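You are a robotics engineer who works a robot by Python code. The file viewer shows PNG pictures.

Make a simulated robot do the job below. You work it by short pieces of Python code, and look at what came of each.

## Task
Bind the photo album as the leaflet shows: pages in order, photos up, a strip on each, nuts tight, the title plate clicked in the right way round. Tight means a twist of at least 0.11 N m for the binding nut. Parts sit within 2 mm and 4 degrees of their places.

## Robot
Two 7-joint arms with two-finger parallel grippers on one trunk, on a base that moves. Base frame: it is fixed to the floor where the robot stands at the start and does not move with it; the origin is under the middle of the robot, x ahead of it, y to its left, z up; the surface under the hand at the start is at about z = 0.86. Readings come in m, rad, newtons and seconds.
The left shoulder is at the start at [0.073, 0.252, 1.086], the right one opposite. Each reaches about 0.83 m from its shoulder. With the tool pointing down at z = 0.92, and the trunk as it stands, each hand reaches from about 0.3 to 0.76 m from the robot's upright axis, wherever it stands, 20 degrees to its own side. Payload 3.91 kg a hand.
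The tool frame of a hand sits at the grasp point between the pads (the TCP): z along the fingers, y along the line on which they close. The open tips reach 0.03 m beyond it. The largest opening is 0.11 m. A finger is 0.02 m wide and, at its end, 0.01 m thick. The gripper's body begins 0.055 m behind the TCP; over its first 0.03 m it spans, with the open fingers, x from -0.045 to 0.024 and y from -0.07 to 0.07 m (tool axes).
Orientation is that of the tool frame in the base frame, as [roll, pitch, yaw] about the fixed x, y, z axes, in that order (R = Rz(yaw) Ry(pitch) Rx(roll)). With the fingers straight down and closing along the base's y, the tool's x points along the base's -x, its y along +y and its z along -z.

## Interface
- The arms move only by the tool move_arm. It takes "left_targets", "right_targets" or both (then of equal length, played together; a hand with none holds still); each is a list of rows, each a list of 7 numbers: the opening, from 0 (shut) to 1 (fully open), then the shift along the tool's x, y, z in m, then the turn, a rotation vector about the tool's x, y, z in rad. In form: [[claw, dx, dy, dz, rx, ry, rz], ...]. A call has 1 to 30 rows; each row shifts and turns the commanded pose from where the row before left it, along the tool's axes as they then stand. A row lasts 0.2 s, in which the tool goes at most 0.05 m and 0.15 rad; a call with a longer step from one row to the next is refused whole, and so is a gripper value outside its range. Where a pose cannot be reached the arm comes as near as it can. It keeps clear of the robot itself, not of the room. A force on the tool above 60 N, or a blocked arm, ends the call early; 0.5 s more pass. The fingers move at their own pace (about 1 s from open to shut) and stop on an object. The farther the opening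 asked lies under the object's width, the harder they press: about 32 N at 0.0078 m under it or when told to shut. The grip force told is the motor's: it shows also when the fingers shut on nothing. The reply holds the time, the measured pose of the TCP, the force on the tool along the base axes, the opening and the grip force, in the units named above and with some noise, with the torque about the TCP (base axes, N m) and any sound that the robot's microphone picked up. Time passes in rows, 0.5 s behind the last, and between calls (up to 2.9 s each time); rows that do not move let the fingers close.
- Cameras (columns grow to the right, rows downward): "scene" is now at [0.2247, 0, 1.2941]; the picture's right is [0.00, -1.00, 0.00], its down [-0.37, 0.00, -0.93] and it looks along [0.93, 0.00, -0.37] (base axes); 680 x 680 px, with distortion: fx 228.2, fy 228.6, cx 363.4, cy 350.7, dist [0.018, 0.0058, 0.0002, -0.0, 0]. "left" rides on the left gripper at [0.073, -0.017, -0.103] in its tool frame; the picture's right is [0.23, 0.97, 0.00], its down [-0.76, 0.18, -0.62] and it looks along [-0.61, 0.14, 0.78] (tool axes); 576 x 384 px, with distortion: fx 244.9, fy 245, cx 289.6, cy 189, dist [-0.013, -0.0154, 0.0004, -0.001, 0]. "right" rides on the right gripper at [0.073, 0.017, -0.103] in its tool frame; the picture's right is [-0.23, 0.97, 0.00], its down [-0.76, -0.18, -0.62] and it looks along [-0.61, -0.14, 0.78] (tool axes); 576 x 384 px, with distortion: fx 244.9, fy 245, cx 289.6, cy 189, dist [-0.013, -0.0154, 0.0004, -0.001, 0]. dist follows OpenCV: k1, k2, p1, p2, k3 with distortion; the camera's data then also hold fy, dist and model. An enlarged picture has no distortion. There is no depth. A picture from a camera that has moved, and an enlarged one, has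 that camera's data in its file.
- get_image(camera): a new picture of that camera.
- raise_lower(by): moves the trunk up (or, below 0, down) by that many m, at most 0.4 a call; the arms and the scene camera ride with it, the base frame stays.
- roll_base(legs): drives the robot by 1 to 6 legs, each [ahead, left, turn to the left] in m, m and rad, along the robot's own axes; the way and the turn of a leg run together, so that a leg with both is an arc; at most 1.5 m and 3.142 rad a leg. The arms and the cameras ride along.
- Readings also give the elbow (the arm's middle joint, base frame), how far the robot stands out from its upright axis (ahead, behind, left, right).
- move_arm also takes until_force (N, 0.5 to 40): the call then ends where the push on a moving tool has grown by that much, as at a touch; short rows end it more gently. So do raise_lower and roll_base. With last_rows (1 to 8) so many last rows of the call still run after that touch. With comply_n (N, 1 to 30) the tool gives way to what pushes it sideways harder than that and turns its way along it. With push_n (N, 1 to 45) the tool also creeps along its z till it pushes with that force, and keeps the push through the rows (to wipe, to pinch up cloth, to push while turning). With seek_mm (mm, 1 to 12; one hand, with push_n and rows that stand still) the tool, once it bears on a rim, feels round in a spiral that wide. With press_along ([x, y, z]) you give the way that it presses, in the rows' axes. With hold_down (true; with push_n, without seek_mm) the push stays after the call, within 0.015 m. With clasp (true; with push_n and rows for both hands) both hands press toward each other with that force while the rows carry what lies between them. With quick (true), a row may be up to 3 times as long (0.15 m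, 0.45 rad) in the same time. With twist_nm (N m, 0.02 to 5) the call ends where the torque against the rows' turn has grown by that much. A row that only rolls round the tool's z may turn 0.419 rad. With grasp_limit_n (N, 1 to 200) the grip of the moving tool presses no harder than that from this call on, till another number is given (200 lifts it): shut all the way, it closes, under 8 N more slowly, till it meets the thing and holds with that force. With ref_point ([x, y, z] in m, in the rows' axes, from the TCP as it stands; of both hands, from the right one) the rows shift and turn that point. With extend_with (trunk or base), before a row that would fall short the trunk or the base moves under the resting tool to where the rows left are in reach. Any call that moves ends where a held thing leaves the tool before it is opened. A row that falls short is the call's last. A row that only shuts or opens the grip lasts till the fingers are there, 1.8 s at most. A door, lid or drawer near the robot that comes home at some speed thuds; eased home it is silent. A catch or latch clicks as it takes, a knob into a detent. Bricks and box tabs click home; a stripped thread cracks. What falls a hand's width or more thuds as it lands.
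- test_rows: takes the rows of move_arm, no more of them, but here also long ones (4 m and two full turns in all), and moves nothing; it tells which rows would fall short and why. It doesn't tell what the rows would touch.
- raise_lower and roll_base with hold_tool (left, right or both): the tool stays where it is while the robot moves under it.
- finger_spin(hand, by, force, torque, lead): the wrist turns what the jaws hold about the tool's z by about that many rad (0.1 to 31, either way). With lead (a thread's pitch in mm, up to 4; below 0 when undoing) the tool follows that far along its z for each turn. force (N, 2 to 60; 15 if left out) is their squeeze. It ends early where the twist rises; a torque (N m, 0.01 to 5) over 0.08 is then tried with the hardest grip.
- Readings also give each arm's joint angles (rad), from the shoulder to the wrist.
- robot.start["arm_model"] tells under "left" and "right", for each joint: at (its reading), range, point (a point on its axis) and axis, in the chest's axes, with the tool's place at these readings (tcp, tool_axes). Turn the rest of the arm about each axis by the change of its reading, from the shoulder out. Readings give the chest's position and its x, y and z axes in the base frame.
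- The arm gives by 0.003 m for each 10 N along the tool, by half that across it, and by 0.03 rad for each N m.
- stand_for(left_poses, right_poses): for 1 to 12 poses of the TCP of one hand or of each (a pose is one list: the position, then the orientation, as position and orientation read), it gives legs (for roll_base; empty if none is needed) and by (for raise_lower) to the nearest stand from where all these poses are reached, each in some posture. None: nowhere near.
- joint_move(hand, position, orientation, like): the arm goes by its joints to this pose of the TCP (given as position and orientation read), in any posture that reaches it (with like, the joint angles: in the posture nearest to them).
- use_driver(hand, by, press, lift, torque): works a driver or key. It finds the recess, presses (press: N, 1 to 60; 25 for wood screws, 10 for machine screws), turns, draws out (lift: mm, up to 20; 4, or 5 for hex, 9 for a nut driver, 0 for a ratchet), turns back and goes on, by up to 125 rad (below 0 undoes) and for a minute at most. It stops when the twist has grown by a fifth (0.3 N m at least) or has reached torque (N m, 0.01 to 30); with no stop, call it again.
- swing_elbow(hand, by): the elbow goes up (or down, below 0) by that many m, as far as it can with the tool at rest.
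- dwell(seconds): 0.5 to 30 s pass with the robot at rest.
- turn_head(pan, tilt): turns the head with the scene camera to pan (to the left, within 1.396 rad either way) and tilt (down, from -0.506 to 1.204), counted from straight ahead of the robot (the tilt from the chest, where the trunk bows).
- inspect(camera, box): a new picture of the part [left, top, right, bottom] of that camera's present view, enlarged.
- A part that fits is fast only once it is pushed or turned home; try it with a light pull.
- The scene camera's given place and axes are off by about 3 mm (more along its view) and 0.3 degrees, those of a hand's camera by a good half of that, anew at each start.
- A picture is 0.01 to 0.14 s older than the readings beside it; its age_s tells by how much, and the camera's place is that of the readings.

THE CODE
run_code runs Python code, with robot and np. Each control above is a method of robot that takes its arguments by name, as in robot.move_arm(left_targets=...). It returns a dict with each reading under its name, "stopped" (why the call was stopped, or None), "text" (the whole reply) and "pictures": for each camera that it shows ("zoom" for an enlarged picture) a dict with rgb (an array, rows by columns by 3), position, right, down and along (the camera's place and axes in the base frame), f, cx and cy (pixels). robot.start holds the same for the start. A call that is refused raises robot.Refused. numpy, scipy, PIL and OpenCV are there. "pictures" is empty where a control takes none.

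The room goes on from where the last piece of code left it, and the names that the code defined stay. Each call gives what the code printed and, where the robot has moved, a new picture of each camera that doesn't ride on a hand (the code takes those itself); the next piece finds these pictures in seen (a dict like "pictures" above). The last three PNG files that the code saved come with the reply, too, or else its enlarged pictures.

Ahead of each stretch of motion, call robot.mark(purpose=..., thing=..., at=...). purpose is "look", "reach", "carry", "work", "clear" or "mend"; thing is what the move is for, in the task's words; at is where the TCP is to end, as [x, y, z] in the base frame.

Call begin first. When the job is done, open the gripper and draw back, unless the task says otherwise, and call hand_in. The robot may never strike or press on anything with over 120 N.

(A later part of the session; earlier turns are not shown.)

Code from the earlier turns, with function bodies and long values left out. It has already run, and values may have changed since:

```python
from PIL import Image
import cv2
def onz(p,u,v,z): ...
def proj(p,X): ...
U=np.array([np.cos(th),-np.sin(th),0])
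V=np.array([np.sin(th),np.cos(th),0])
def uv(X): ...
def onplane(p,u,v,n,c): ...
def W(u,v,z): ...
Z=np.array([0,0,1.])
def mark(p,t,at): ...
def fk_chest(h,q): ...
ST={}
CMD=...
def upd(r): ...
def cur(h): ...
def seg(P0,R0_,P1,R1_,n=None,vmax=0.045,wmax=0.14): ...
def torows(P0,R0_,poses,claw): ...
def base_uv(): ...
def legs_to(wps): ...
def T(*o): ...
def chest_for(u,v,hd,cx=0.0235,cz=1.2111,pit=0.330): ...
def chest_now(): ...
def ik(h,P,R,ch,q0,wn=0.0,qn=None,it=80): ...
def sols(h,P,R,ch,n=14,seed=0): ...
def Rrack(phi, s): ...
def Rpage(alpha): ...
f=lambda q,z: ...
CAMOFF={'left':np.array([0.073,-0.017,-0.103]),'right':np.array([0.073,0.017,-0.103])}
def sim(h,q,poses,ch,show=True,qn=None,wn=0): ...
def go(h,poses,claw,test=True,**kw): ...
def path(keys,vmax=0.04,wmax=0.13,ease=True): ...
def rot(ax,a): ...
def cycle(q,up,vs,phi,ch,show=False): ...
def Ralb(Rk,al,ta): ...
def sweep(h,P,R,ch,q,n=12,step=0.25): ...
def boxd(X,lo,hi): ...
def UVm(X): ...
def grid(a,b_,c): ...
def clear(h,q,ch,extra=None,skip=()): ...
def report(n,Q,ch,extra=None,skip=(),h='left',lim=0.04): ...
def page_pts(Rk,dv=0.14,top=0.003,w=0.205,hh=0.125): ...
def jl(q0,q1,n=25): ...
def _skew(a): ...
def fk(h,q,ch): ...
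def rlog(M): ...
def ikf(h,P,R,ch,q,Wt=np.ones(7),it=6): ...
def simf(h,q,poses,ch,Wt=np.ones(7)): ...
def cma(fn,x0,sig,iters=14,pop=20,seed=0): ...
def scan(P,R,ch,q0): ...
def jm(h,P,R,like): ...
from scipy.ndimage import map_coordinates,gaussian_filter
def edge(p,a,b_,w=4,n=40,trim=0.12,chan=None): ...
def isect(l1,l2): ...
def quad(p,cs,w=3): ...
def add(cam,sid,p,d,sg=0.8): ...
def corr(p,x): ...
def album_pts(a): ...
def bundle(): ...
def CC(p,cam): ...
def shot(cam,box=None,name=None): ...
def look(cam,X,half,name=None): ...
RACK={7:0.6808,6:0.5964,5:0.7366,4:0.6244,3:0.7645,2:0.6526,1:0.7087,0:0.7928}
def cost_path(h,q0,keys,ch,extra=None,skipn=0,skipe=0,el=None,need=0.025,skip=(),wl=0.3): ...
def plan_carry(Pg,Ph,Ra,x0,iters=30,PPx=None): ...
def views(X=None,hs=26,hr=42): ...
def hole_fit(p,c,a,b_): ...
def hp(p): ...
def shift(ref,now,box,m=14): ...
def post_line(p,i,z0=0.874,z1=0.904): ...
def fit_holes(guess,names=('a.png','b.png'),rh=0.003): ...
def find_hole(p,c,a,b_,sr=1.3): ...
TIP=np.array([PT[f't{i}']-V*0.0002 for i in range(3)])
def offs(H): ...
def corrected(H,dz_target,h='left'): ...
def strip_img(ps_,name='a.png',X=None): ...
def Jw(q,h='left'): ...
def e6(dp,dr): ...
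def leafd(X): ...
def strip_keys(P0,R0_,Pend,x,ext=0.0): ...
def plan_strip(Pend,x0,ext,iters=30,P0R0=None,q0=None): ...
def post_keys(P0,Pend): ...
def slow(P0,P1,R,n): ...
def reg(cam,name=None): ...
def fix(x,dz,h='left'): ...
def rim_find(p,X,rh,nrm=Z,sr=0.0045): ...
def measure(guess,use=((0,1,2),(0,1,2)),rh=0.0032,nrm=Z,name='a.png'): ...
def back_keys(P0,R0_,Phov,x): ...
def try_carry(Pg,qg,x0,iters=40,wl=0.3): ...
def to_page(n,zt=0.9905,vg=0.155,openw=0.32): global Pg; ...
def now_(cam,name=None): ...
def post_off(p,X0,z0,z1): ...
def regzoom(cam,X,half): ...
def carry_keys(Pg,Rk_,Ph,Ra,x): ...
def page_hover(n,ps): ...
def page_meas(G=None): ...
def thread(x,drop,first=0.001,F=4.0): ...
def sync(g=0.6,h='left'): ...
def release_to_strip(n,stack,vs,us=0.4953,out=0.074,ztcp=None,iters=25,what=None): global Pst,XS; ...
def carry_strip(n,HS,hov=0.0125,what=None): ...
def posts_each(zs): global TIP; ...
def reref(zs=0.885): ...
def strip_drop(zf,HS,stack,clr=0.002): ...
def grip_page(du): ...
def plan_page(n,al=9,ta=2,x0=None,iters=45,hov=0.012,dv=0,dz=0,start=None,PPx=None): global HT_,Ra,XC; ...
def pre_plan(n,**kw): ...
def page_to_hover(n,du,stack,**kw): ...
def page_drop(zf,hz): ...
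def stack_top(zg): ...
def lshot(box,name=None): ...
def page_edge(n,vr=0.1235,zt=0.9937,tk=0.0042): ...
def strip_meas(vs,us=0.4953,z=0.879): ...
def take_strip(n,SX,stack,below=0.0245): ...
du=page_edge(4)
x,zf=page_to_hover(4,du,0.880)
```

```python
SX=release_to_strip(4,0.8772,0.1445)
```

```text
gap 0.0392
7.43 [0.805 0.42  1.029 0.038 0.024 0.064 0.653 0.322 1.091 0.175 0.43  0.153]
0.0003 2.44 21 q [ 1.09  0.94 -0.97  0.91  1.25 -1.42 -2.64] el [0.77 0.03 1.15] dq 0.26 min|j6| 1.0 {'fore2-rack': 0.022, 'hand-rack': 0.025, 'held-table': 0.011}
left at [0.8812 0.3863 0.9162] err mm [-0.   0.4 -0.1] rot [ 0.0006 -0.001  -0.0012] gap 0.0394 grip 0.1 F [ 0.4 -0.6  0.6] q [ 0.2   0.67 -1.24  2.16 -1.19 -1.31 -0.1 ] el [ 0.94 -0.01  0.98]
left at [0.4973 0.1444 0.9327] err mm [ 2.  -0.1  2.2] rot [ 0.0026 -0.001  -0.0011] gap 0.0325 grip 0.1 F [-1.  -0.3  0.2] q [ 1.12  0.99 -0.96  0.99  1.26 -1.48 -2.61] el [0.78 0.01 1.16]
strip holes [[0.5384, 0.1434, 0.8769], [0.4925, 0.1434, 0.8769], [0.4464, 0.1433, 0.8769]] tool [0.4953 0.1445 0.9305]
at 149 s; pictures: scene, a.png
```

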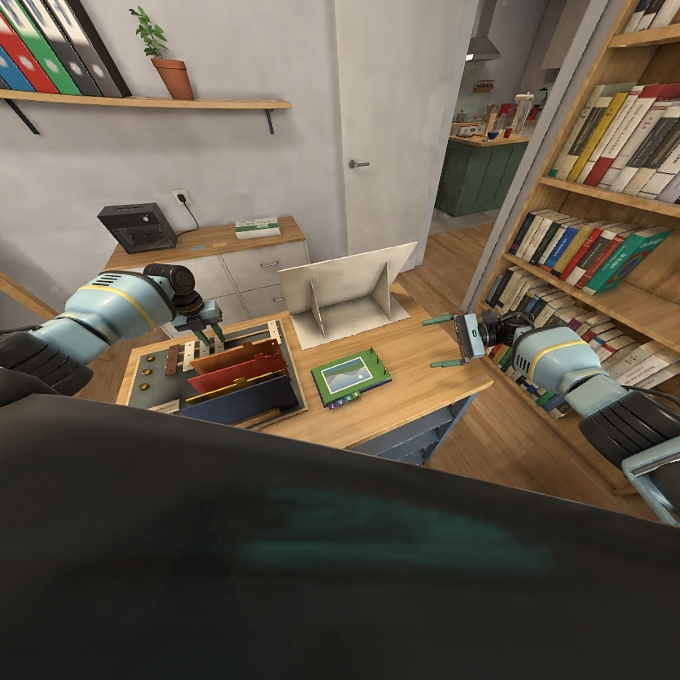

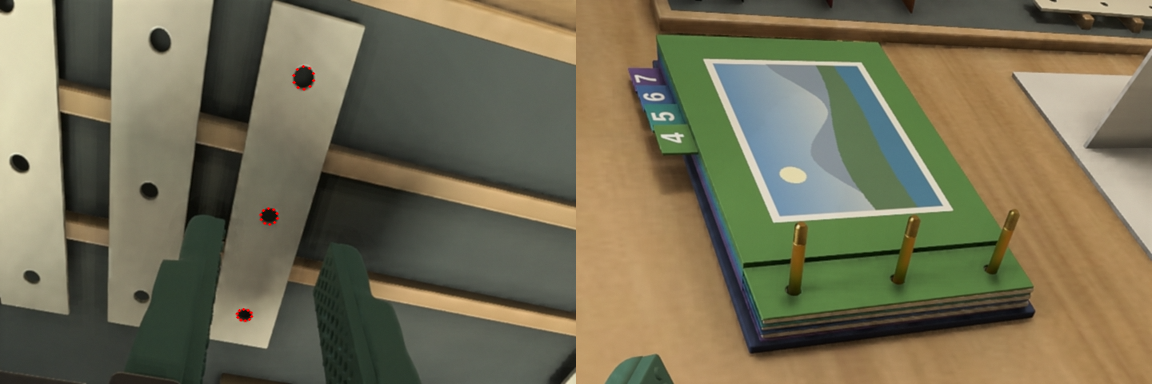

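```python
reref(0.886);zs=stack_top(0.882)
HS=take_strip(4,SX,0.883,below=0.0255)
x,zf=carry_strip(4,HS)
```

```text
posts moved mm [[0.14, -0.52], [0.19, -0.67], [0.26, -0.7]] now [0.7579 0.5845 0.9072] yaw 0.0151 span 0.0922
photo z [0.8808 0.8826 0.8826 0.8807] centre mm [   2.69 -103.85] yaw 0.0027
posts moved mm [[0.01, -0.03], [-0.03, 0.03], [-0.0, 0.0]] now [0.7578 0.5846 0.9072] yaw 0.0148 span 0.0922
left at [0.4952 0.1426 0.9046] err mm [ 2.7 -0.7  2.2] rot [ 0.0026 -0.001  -0.0011] gap 0.026 grip 32.4 F [ 0.9 -0.2 -0.2] q [ 1.1   0.95 -0.97  0.91  1.25 -1.43 -2.65] el [0.77 0.03 1.15]
in hand mm [[-45.9, -0.2, 24.9], [-0.0, 0.1, 24.9], [46.1, 0.4, 24.9]]
plan 16 q [ 1.29  0.2  -1.17  1.23  1.08 -1.7  -1.59] el [0.8  0.27 1.13] dq 0.16 min|j6| 1.63 {'held-rack': 0.011}
left at [0.7561 0.5858 0.9451] err mm [-1.7  1.3  0.5] rot [-0.0016  0.001  -0.0012] gap 0.0259 grip 31.3 F [ 0.5 -0.1 -0.2] q [ 1.32  0.18 -1.28  1.15  1.13 -1.6  -1.6 ] el [0.8  0.28 1.14]
du,dv mm [-2.03  1.53] yaw -0.0008 z over tips [11.8 -0.1] [11.8 11.5 11.6 12. ] res [ 0.04 -0.05 -0.03  0.03]
at 155 s; pictures: scene, a.png
```

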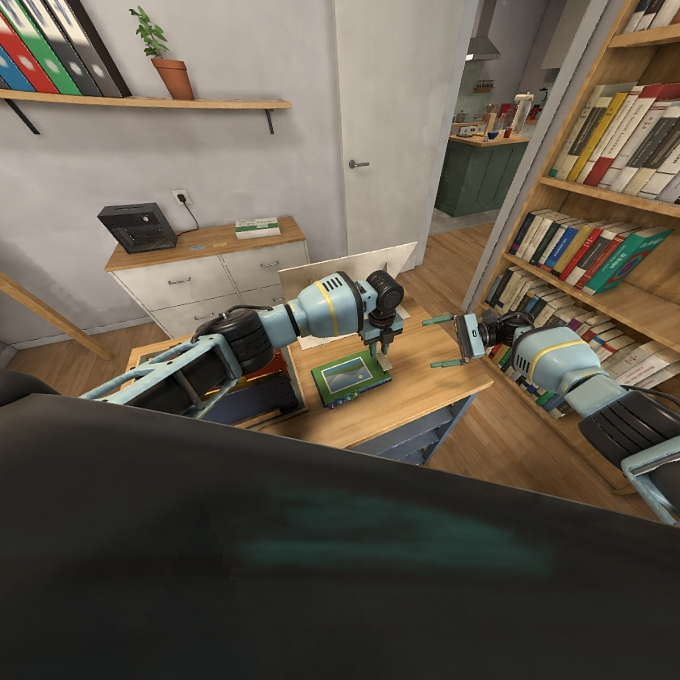

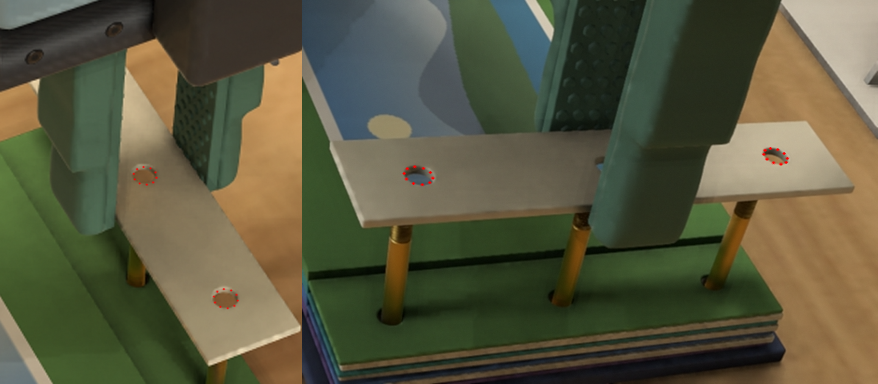

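```python
r=thread(x,strip_drop(zf,HS,0.8825),first=0.002,F=5.0)
```

```text
left at [0.7587 0.5845 0.9141] err mm [-1.1  1.6 -0.1] rot [-0.0016  0.001  -0.002 ] gap 0.0259 grip 31.7 F [ 1.1  0.4 -0.3] q [ 1.28  0.17 -1.3   1.11  1.1  -1.55 -1.62] el [0.81 0.28 1.13]
at 157 s; pictures: scene, a.png
```

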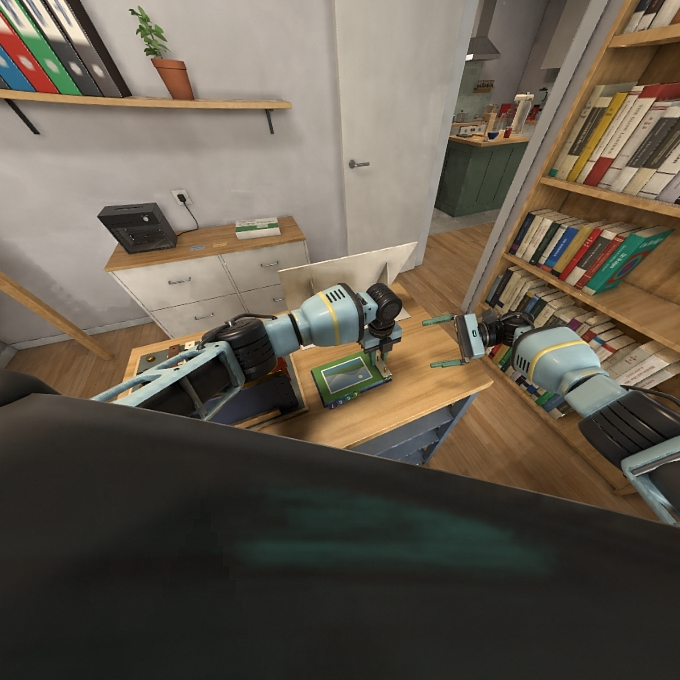

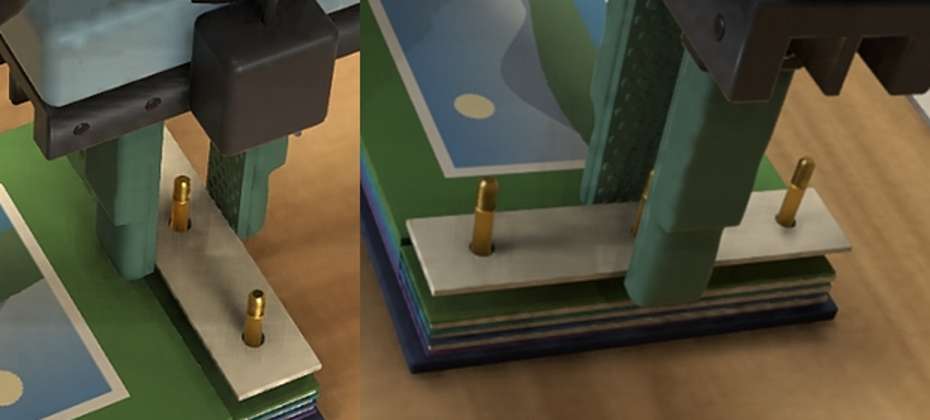

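```python
sync(0.4)
r=to_page(3);du=page_edge(3)
ps,Q=pre_plan(3,ta=1.5)
```

```text
plan 12 q [ 0.77  2.01 -0.97  2.3   2.16 -0.74 -1.07] el [ 0.94 -0.16  1.36] dq 0.27 min|j6| 0.74 {}
left at [0.7586 0.5843 0.914 ] err mm [-0.7  0.7 -0.2] rot [-0.      0.0026  0.0058] gap 0.0348 grip 0.0 F [-0.1  0.4 -0.6] q [ 1.28  0.17 -1.3   1.11  1.1  -1.55 -1.61] el [0.81 0.28 1.13]
left at [0.7648 0.1185 1.0409] err mm [ 0.3 -1.  -0.4] rot [0.0011 0.0029 0.0044] gap 0.0159 grip 0.1 F [ 0.3  0.3 -0.3] q [ 0.93  2.04 -1.27  2.24  2.23 -0.66 -1.15] el [ 0.96 -0.17  1.35]
page plane minus tool 0.0012 by reading -0.0003
7.9 [ 0.64  0.25  1.19 -0.02  0.6  -0.02  0.78  0.44  1.08 -0.12  1.38 -0.37] 0.0003 2.45
 18 q [ 0.35  0.65 -1.14  2.14 -0.99 -1.24 -0.19] el [0.91 0.02 0.98] dq 0.3 min|j6| 0.79 {'fore2-rack': 0.021, 'hand-rack': 0.017, 'held-rack': 0.019}
at 162 s; pictures: scene, a.png
```

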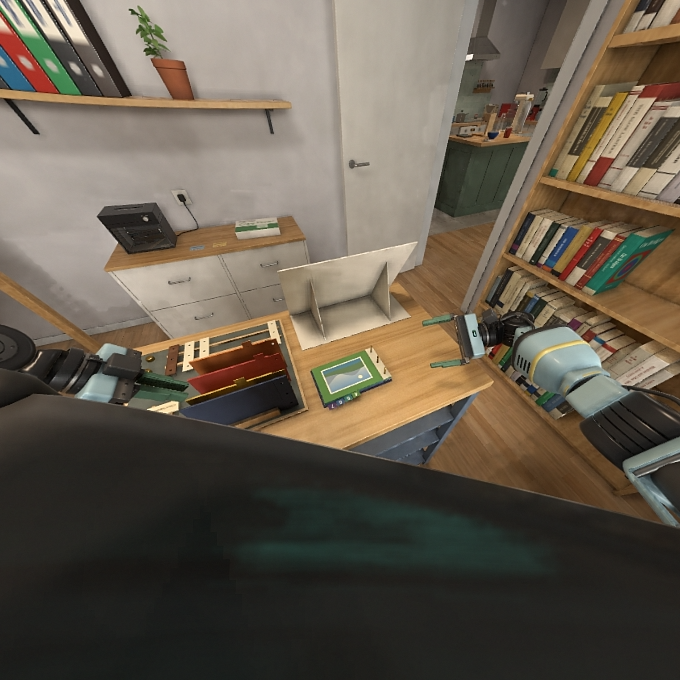

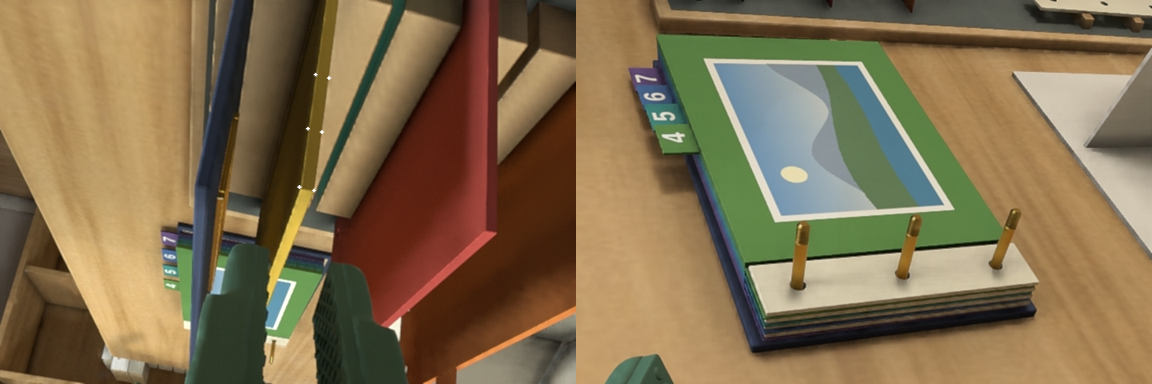

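```python
x,zf=page_to_hover(3,0.0003,0.883,ta=1.5)
```

```text
posts moved mm [[-0.79, 0.21], [-0.77, 0.01], [-0.8, -0.11]] now [0.7571 0.5846 0.9072] yaw 0.0182 span 0.0922
left at [0.7662 0.1588 0.9906] err mm [ 1.4  2.9 -0.3] rot [0.0011 0.0013 0.0032] gap 0.0033 grip 31.9 F [-0.5  0.6 -1.2] q [ 0.8   1.87 -1.24  2.23  2.01 -0.51 -0.96] el [ 0.91 -0.16  1.32]
7.92 [ 0.64  0.25  1.19 -0.02  0.6  -0.02  0.78  0.44  1.08 -0.12  1.38 -0.37] 0.0002 2.45
 18 q [ 0.36  0.64 -1.15  2.13 -0.99 -1.25 -0.19] el [0.91 0.02 0.98] dq 0.3 min|j6| 0.79 {'fore2-rack': 0.02, 'hand-rack': 0.017, 'held-rack': 0.019}
left at [0.816  0.4298 0.9469] err mm [-2.6 -0.8 -0.7] rot [-0.0022  0.0011  0.0013] gap 0.0031 grip 32.1 F [-0.1 -1.3 -0.8] q [ 0.39  0.65 -1.18  2.13 -0.98 -1.27 -0.18] el [0.9  0.02 0.99]
du,dv mm [-2.89 -1.15] yaw 0.0048 z over tips [12.   1.2] [13.3 12.  10.7 13.2 12.1 10.9] res [ 0.09 -0.06 -0.09 -0.1  -0.1   0.21]
at 168 s; pictures: scene, a.png
```

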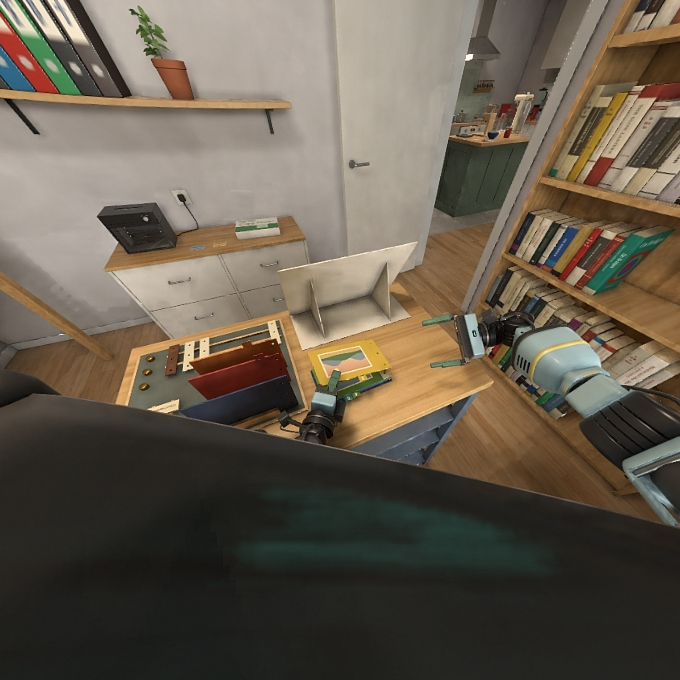

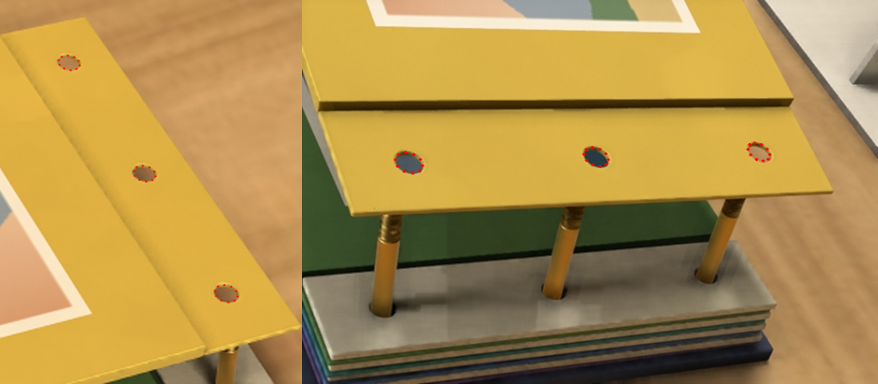

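```python
r=thread(x,page_drop(zf,0.8895),first=0.003)
```

```text
left at [0.8226 0.4303 0.9175] err mm [ 1.8 -1.1 -0.4] rot [0.0014 0.0046 0.0066] gap 0.0031 grip 32.3 F [0.  0.7 0. ] q [ 0.36  0.63 -1.2   2.04 -1.05 -1.24 -0.1 ] el [0.91 0.03 0.98]
at 170 s; pictures: scene, a.png
```

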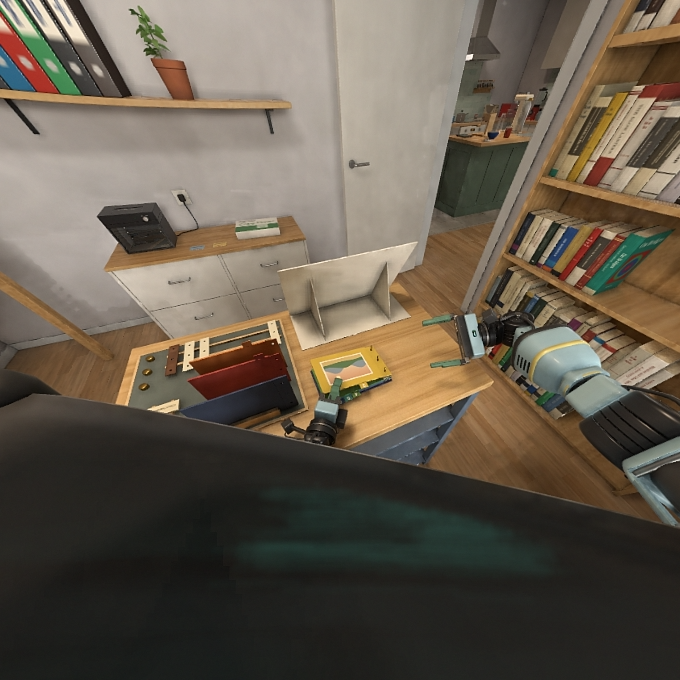

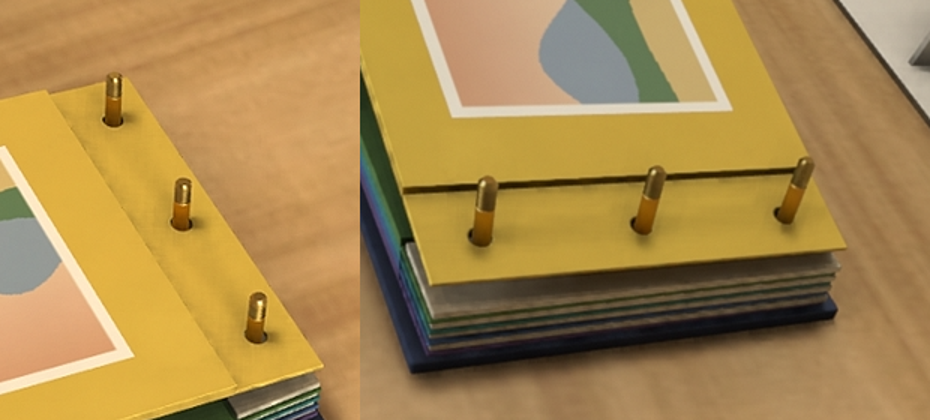

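```python
SX=release_to_strip(3,0.8812,0.1005,us=0.4935)
```

```text
gap 0.0339
7.59 [0.806 0.415 1.034 0.031 0.041 0.061 0.656 0.333 1.083 0.204 0.419 0.197]
0.0003 2.45 22 q [ 1.07  1.01 -0.97  0.89  1.29 -1.4  -2.72] el [0.78 0.   1.15] dq 0.26 min|j6| 1.02 {'fore2-rack': 0.023, 'hand-rack': 0.024, 'held-table': 0.011}
left at [0.8809 0.39   0.9176] err mm [-2.6  0.3 -0.1] rot [ 0.0011 -0.0009 -0.0061] gap 0.0345 grip 0.2 F [-0.1 -0.3 -0.2] q [ 0.23  0.68 -1.27  2.15 -1.2  -1.33 -0.09] el [ 0.94 -0.    0.98]
left at [0.4919 0.0992 0.9302] err mm [-1.6 -1.3 -0.3] rot [-0.0016  0.001  -0.0031] gap 0.0326 grip 0.1 F [0.4 0.3 0.3] q [ 1.11  1.04 -0.98  0.94  1.3  -1.45 -2.71] el [ 0.78 -0.    1.16]
strip holes [[0.5421, 0.1013, 0.879], [0.4962, 0.101, 0.879], [0.4502, 0.1006, 0.879]] tool [0.4935 0.1005 0.9305]
at 177 s; pictures: scene, a.png
```

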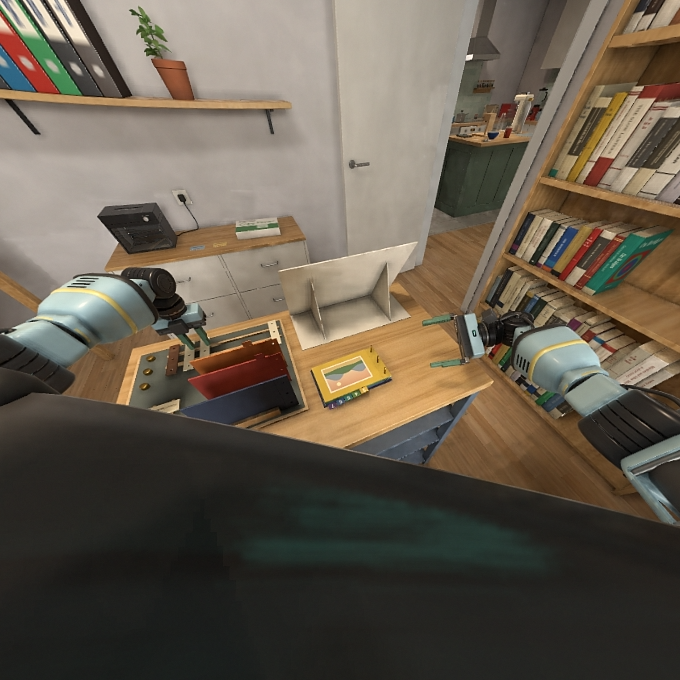

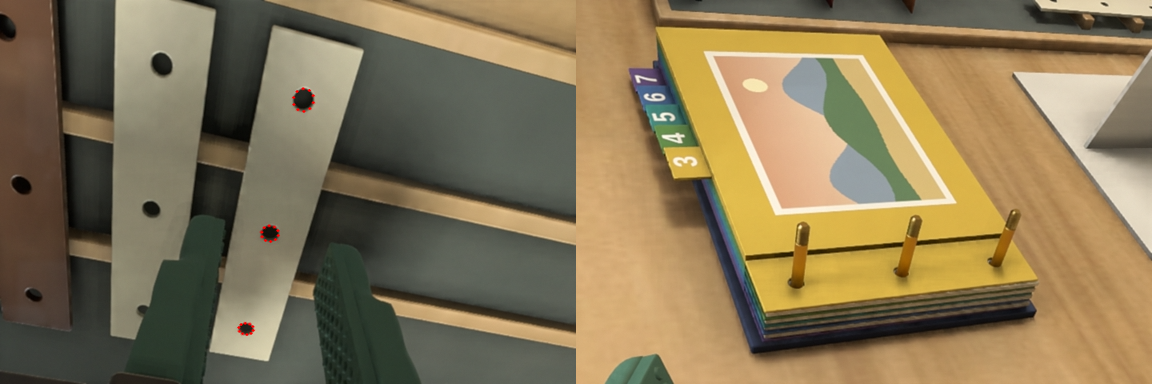

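```python
reref(0.890);zs=stack_top(0.886)
HS=take_strip(3,SX,0.887,below=0.026)
SB=np.array([-0.001,0,-0.004])
x,zf=carry_strip(3,HS)
```

```text
posts moved mm [[0.03, -0.38], [-0.06, -0.26], [-0.06, -0.23]] now [0.757  0.5843 0.9072] yaw 0.0166 span 0.0923
photo z [0.885  0.8864 0.8865 0.8849] centre mm [   3.04 -103.73] yaw 0.0062
posts moved mm [[-0.01, -0.03], [-0.04, -0.02], [0.0, -0.05]] now [0.757  0.5843 0.9072] yaw 0.0168 span 0.0923
left at [0.4943 0.1005 0.905 ] err mm [-1.9 -0.5  0. ] rot [-0.0016  0.001  -0.0031] gap 0.026 grip 32.1 F [0.6 0.6 0.6] q [ 1.07  1.02 -0.98  0.91  1.3  -1.4  -2.72] el [0.78 0.   1.16]
in hand mm [[-46.5, 0.2, 25.4], [-0.5, 0.1, 25.4], [45.6, 0.1, 25.4]]
plan 17 q [ 1.3   0.21 -1.19  1.23  1.1  -1.69 -1.6 ] el [0.8  0.27 1.14] dq 0.17 min|j6| 1.61 {'held-rack': 0.011}
left at [0.7563 0.5834 0.945 ] err mm [-1.1 -0.7 -0.1] rot [ 0.0016 -0.002  -0.0025] gap 0.026 grip 31.9 F [0.1 0.2 0.5] q [ 1.33  0.19 -1.3   1.17  1.16 -1.59 -1.59] el [0.8  0.28 1.14]
du,dv mm [0.14 0.39] yaw -0.0015 z over tips [12.4  0.1] [12.8 12.3 12.3 12.3] res [ 0.03 -0.04 -0.02  0.02]
at 183 s; pictures: scene, a.png
```

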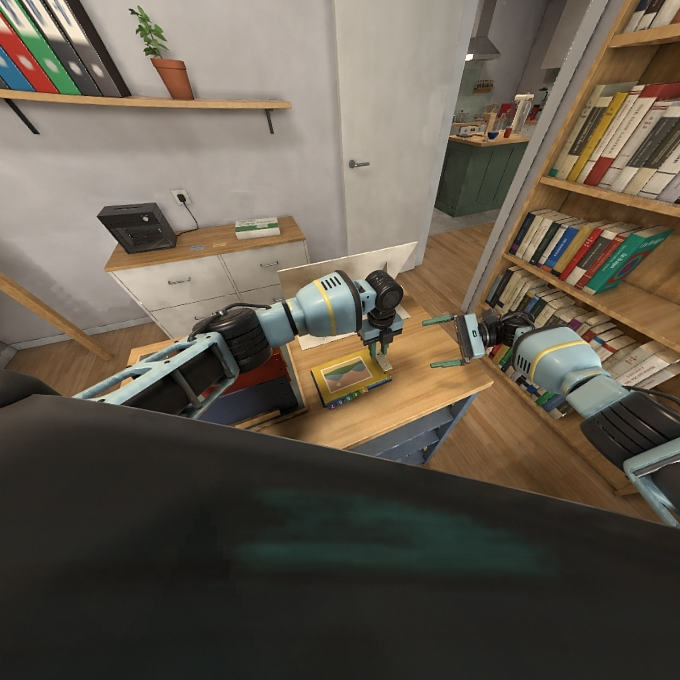

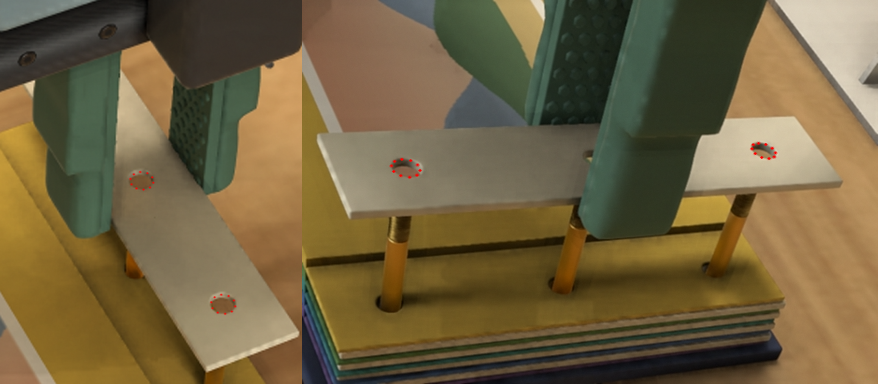

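```python
r=thread(x,strip_drop(zf,HS,0.8865),first=0.002,F=5.0)
```

```text
left at [0.7555 0.5848 0.9181] err mm [-1.8  1.   0.5] rot [ 0.0006 -0.002  -0.0021] gap 0.026 grip 31.7 F [-0.5  0.3  0.8] q [ 1.3   0.18 -1.32  1.12  1.13 -1.54 -1.62] el [0.8  0.28 1.13]
at 185 s; pictures: scene, a.png
```

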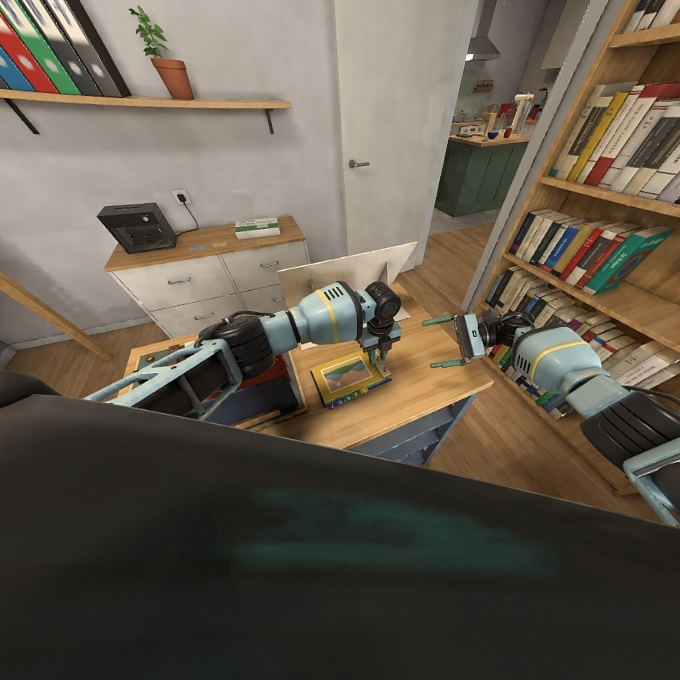

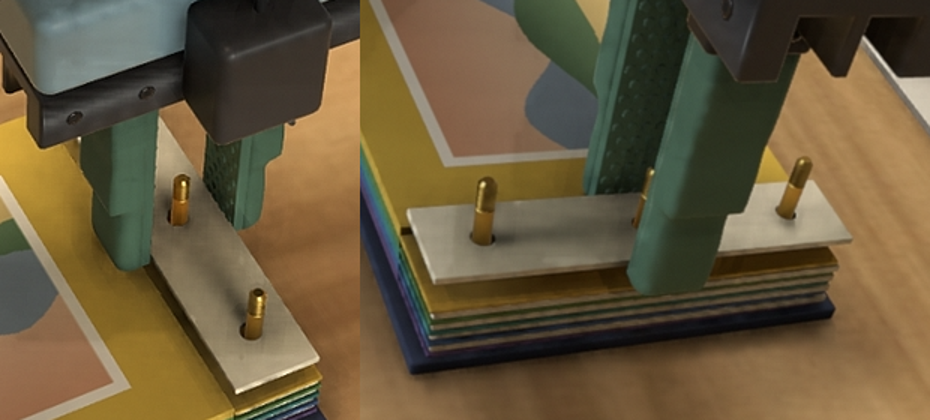

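```python
sync(0.4)
r=to_page(2);du=page_edge(2)
ps,Q=pre_plan(2,al=8,ta=1)
```

```text
plan 12 q [ 0.77  1.7  -0.79  1.87  2.1  -1.05 -1.1 ] el [ 0.88 -0.14  1.29] dq 0.15 min|j6| 1.05 {}
left at [0.756  0.5847 0.9185] err mm [-0.5  0.5  0.7] rot [ 0.0014 -0.0012 -0.0032] gap 0.035 grip 0.0 F [-0.  -0.3  0.3] q [ 1.3   0.18 -1.32  1.12  1.13 -1.54 -1.62] el [0.8  0.28 1.13]
left at [0.6524 0.1193 1.0409] err mm [-0.2 -0.2 -0.4] rot [0.0031 0.0013 0.0002] gap 0.016 grip 0.0 F [ 0.2 -0.5  0. ] q [ 0.79  1.78 -1.    1.82  2.27 -0.88 -1.2 ] el [ 0.89 -0.15  1.3 ]
page plane minus tool 0.0011 by reading 0.0002
8.11 [ 0.61  0.23  1.18 -0.01  0.37 -0.14  0.78  0.43  1.07 -0.05  1.53 -0.48] 0.0001 2.45
 18 q [ 0.31  0.63 -1.1   2.12 -1.03 -1.2  -0.18] el [0.92 0.02 0.98] dq 0.27 min|j6| 1.06 {'fore2-rack': 0.021, 'hand-rack': 0.01, 'held-rack': 0.02}
at 189 s; pictures: scene, a.png
```

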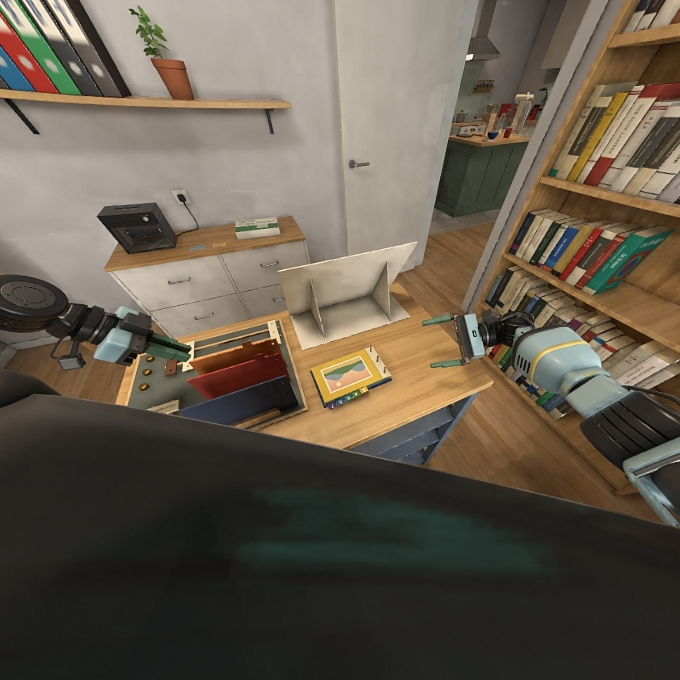

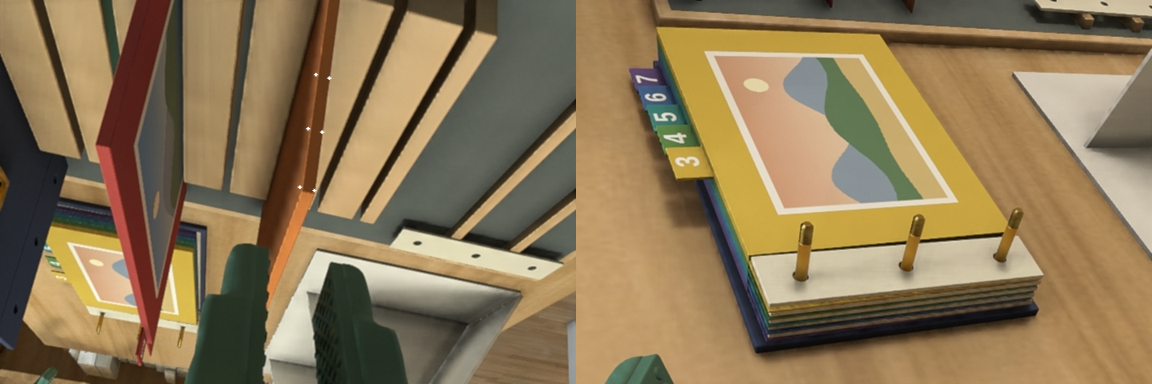

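```python
x,zf=page_to_hover(2,0.0005,0.887,al=8,ta=1)
```

```text
posts moved mm [[-1.28, 0.57], [-1.21, 0.16], [-1.27, -0.18]] now [0.7557 0.5844 0.9072] yaw 0.025 span 0.0923
left at [0.6512 0.1536 0.9906] err mm [-1.9 -1.5 -0.3] rot [ 0.0031  0.0013 -0.0028] gap 0.0033 grip 32.2 F [-0.1  0.4 -0.4] q [ 0.74  1.65 -1.    1.82  2.14 -0.79 -1.11] el [ 0.87 -0.14  1.27]
8.02 [ 0.61  0.23  1.18 -0.01  0.37 -0.14  0.78  0.43  1.07 -0.05  1.53 -0.48] 0.0001 2.45
 18 q [ 0.31  0.63 -1.1   2.12 -1.03 -1.21 -0.18] el [0.92 0.02 0.98] dq 0.27 min|j6| 1.06 {'fore2-rack': 0.021, 'hand-rack': 0.01, 'held-rack': 0.021}
left at [0.8191 0.4264 0.9438] err mm [ 0.4 -1.  -1. ] rot [-0.0059 -0.0039 -0.0002] gap 0.0031 grip 32.2 F [ 0.4  0.1 -0.4] q [ 0.35  0.65 -1.16  2.12 -1.02 -1.25 -0.16] el [0.91 0.02 0.98]
du,dv mm [-2.76 -2.86] yaw 0.0008 z over tips [8.7 0.9] [10.1  8.7  7.7  9.2  8.5  7.8] res [-0.07 -0.11  0.3   0.41 -0.14 -0.29]
at 195 s; pictures: scene, a.png
```

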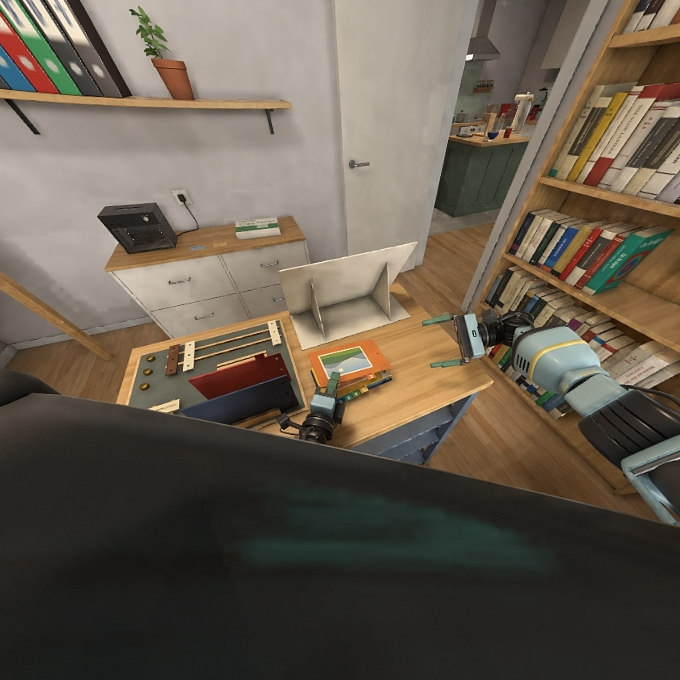

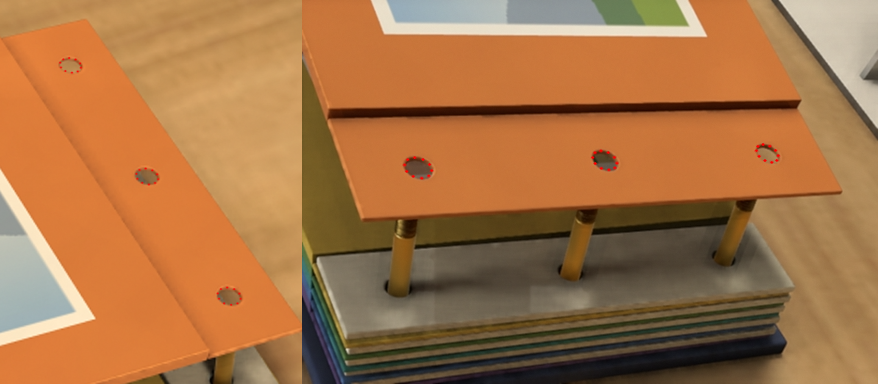

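```python
P1,R1=fix(x,0.002)
r=go('left',seg(*CMD['left'],P1,R1,n=1),0.0)
x,zf=page_meas(TIP+Z*np.array([[.0076],[.0067],[.0058]]))
```

```text
left at [0.8218 0.4296 0.9422] err mm [ 0.4 -0.6 -0.6] rot [-0.0042 -0.0014  0.0013] gap 0.0031 grip 32.0 F [ 1.7  0.6 -1. ] q [ 0.35  0.63 -1.16  2.11 -1.02 -1.25 -0.16] el [0.91 0.02 0.98]
du,dv mm [-0.04  1.2 ] yaw 0.0015 z over tips [8.6 0.8] [10.1  8.9  7.8  8.6  8.3  7.7] res [-0.04  0.06 -0.01  0.1  -0.11  0.01]
at 196 s; pictures: scene, a.png
```

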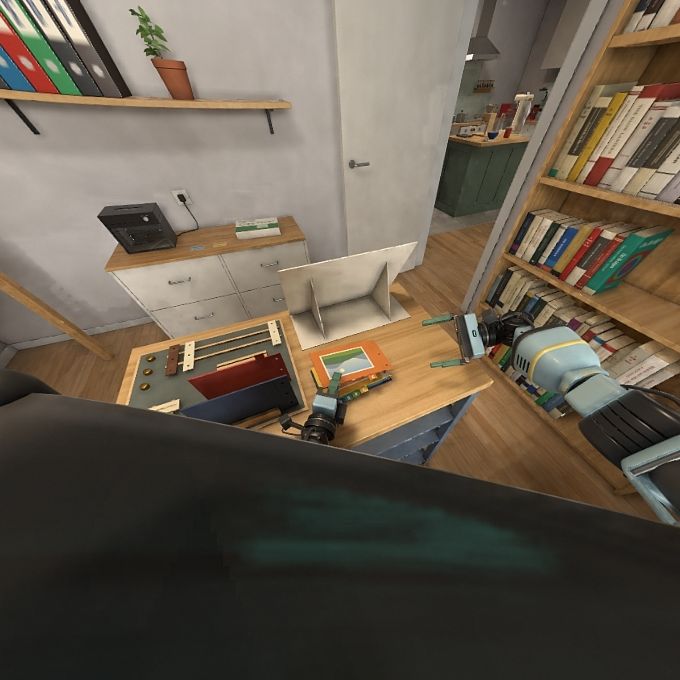

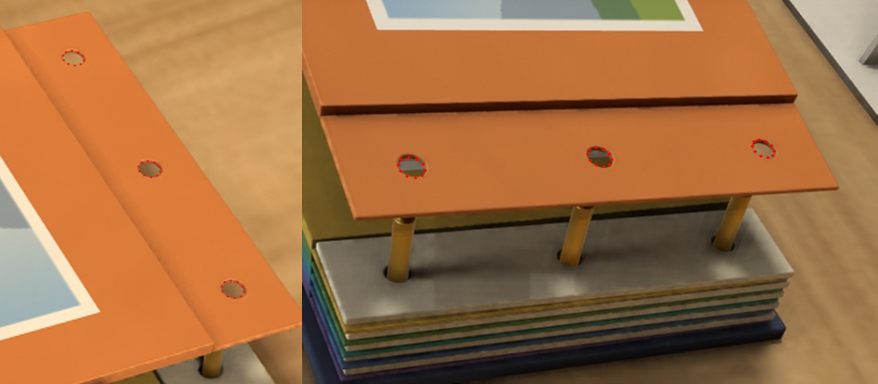

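```python
r=thread(x*np.array([1,0.85,1]),page_drop(zf,0.8925),first=0.002)
```

```text
STOPPED stopped in row 6 (left hand): the force on the tool changed by as much as was asked; the commanded pose now lies on the row's line, as far along as the tool got
left at [0.8212 0.4293 0.9312] err mm [ 0.   0.1 11.6] rot [0.0152 0.0059 0.004 ] gap 0.0033 grip 32.1 F [0.6 0.1 0.9] q [ 0.33  0.63 -1.16  2.06 -1.07 -1.23 -0.1 ] el [0.92 0.03 0.98]
  > stopped in row 6 (left hand): the force on the tool changed by as much as was asked; the commanded pose now lies on the row's line, as far along as the tool got
at 197 s; pictures: scene, a.png
```

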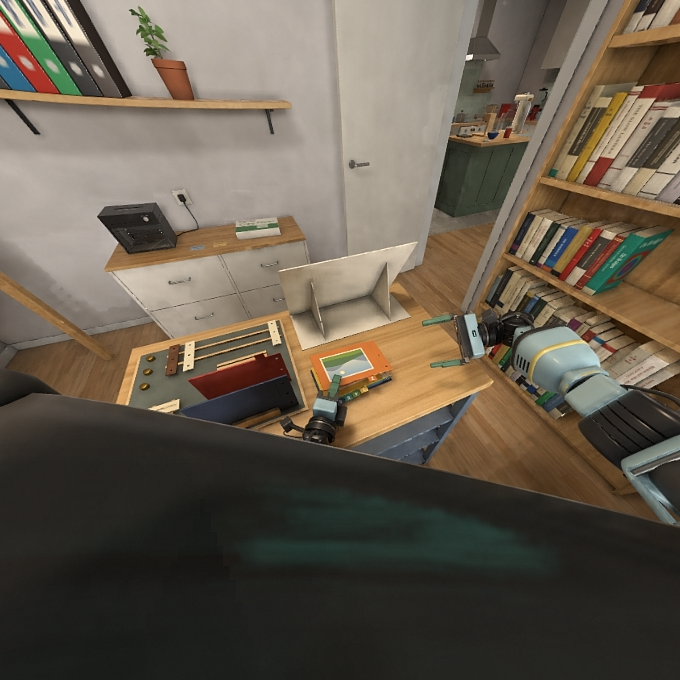

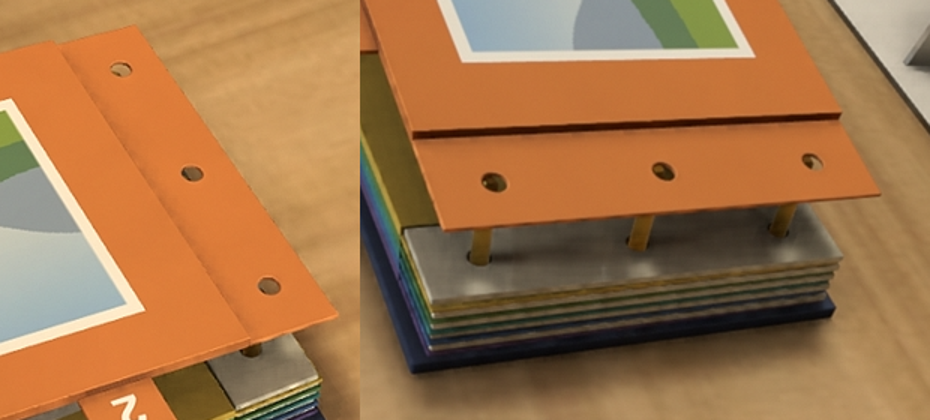

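```python
P,R=CMD['left'];Pm,Rm=cur('left');CMD['left']=(P+Z*(Pm[2]-P[2]),R)
print(ST['left_torque'])
x,zf=measure(TIP+Z*0.004+V*0.003,rh=0.003,name='a.png')
ps_=[reg('scene'),reg('right')];print([p.get('shift') for p in ps_])
vs_=regzoom('scene',TIP[1]+U*0.02,16);vr_=regzoom('right',TIP[1]-Z*0.008,36)
for p,nm_ in((vs_,'b.png'),(vr_,'c.png')):
    im=np.ascontiguousarray(np.asarray(p['rgb']).astype(np.uint8)).copy()
    for i in range(3):
        for dz in(0,-0.01,-0.02): cv2.circle(im,tuple(int(round(t_*16)) for t_ in proj(p,TIP[i]+Z*dz)),30,(0,255,255),-1,cv2.LINE_AA,4)
    Image.fromarray(im).save(nm_)
```

```text
[0.29, 0.1, -0.02]
du,dv mm [-0.44  2.87] yaw 0.0051 z over tips [3.1 0.4] [4.  3.4 2.6 3.2 2.7 2.8] res [ 0.06 -0.02 -0.09 -0.08 -0.08  0.17]
[array([ 0.9033, -1.1816]), array([ 0.4577, -0.0784])]
at 197 s; pictures: a.png, b.png, c.png
```

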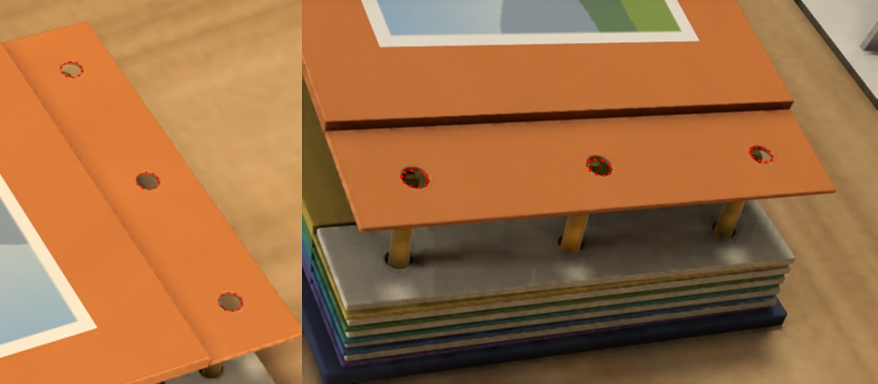

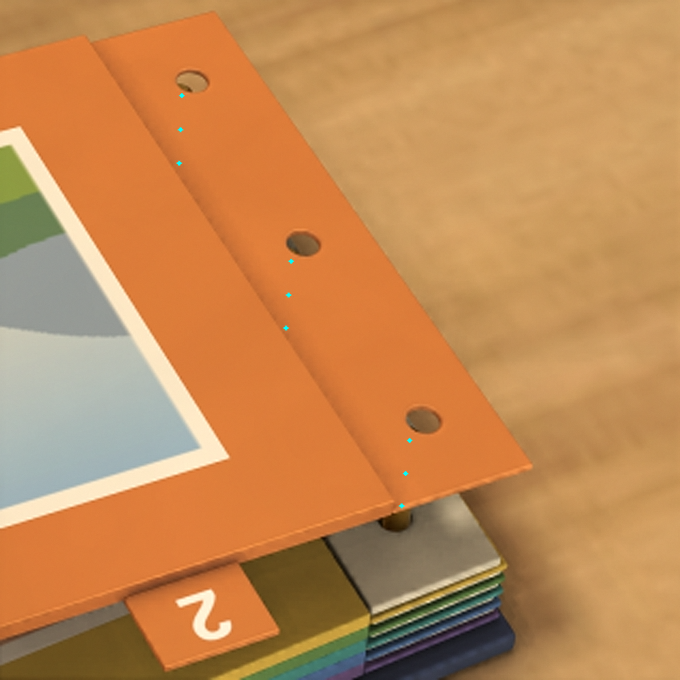

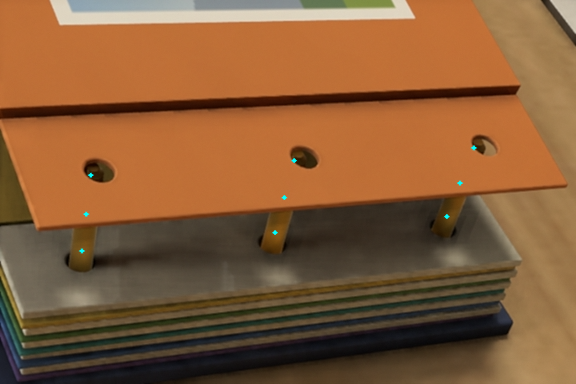

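```python
P,R=CMD['left'];P1=P+Z*0.0115+W(0.0003,-0.0022,0);P2=P1-Z*0.003
mark('mend','page 2',P2)
r=go('left',[(P+Z*0.006,R),(P1,R),(P2,R)],0.0)
```

```text
left at [0.8213 0.4279 0.9409] err mm [-0.2  1.   1.2] rot [-0.0006 -0.0014  0.0015] gap 0.0035 grip 32.3 F [-0.8 -0.  -1. ] q [ 0.33  0.64 -1.15  2.1  -1.03 -1.24 -0.15] el [0.92 0.02 0.98]
at 198 s; pictures: scene
```

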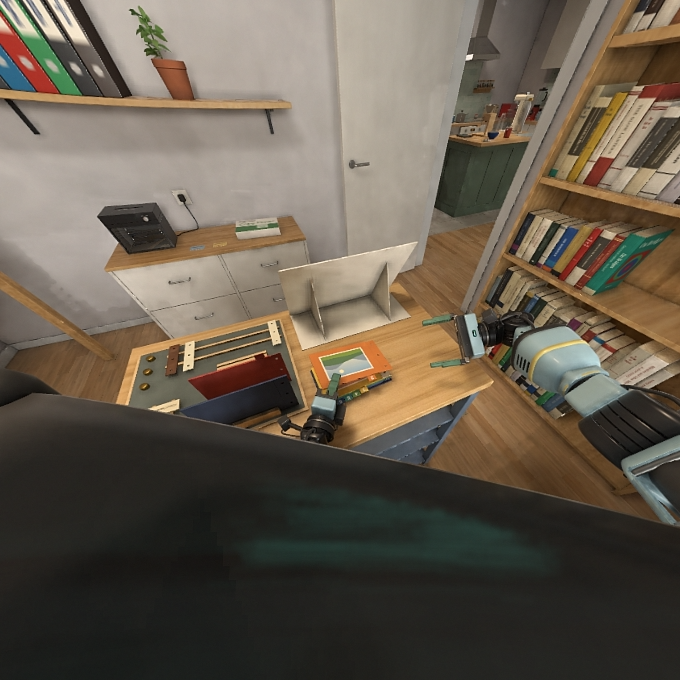

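```python
x,zf=page_meas(TIP+Z*np.array([[.0076],[.0067],[.0058]]))
```

```text
du,dv mm [-1.63 -3.86] yaw 0.0013 z over tips [4.2 0.8] [5.8 4.5 3.6 4.3 3.7 3.4] res [-0.19 -0.05  0.44  0.64 -0.13 -0.54]
at 198 s; pictures: a.png
```

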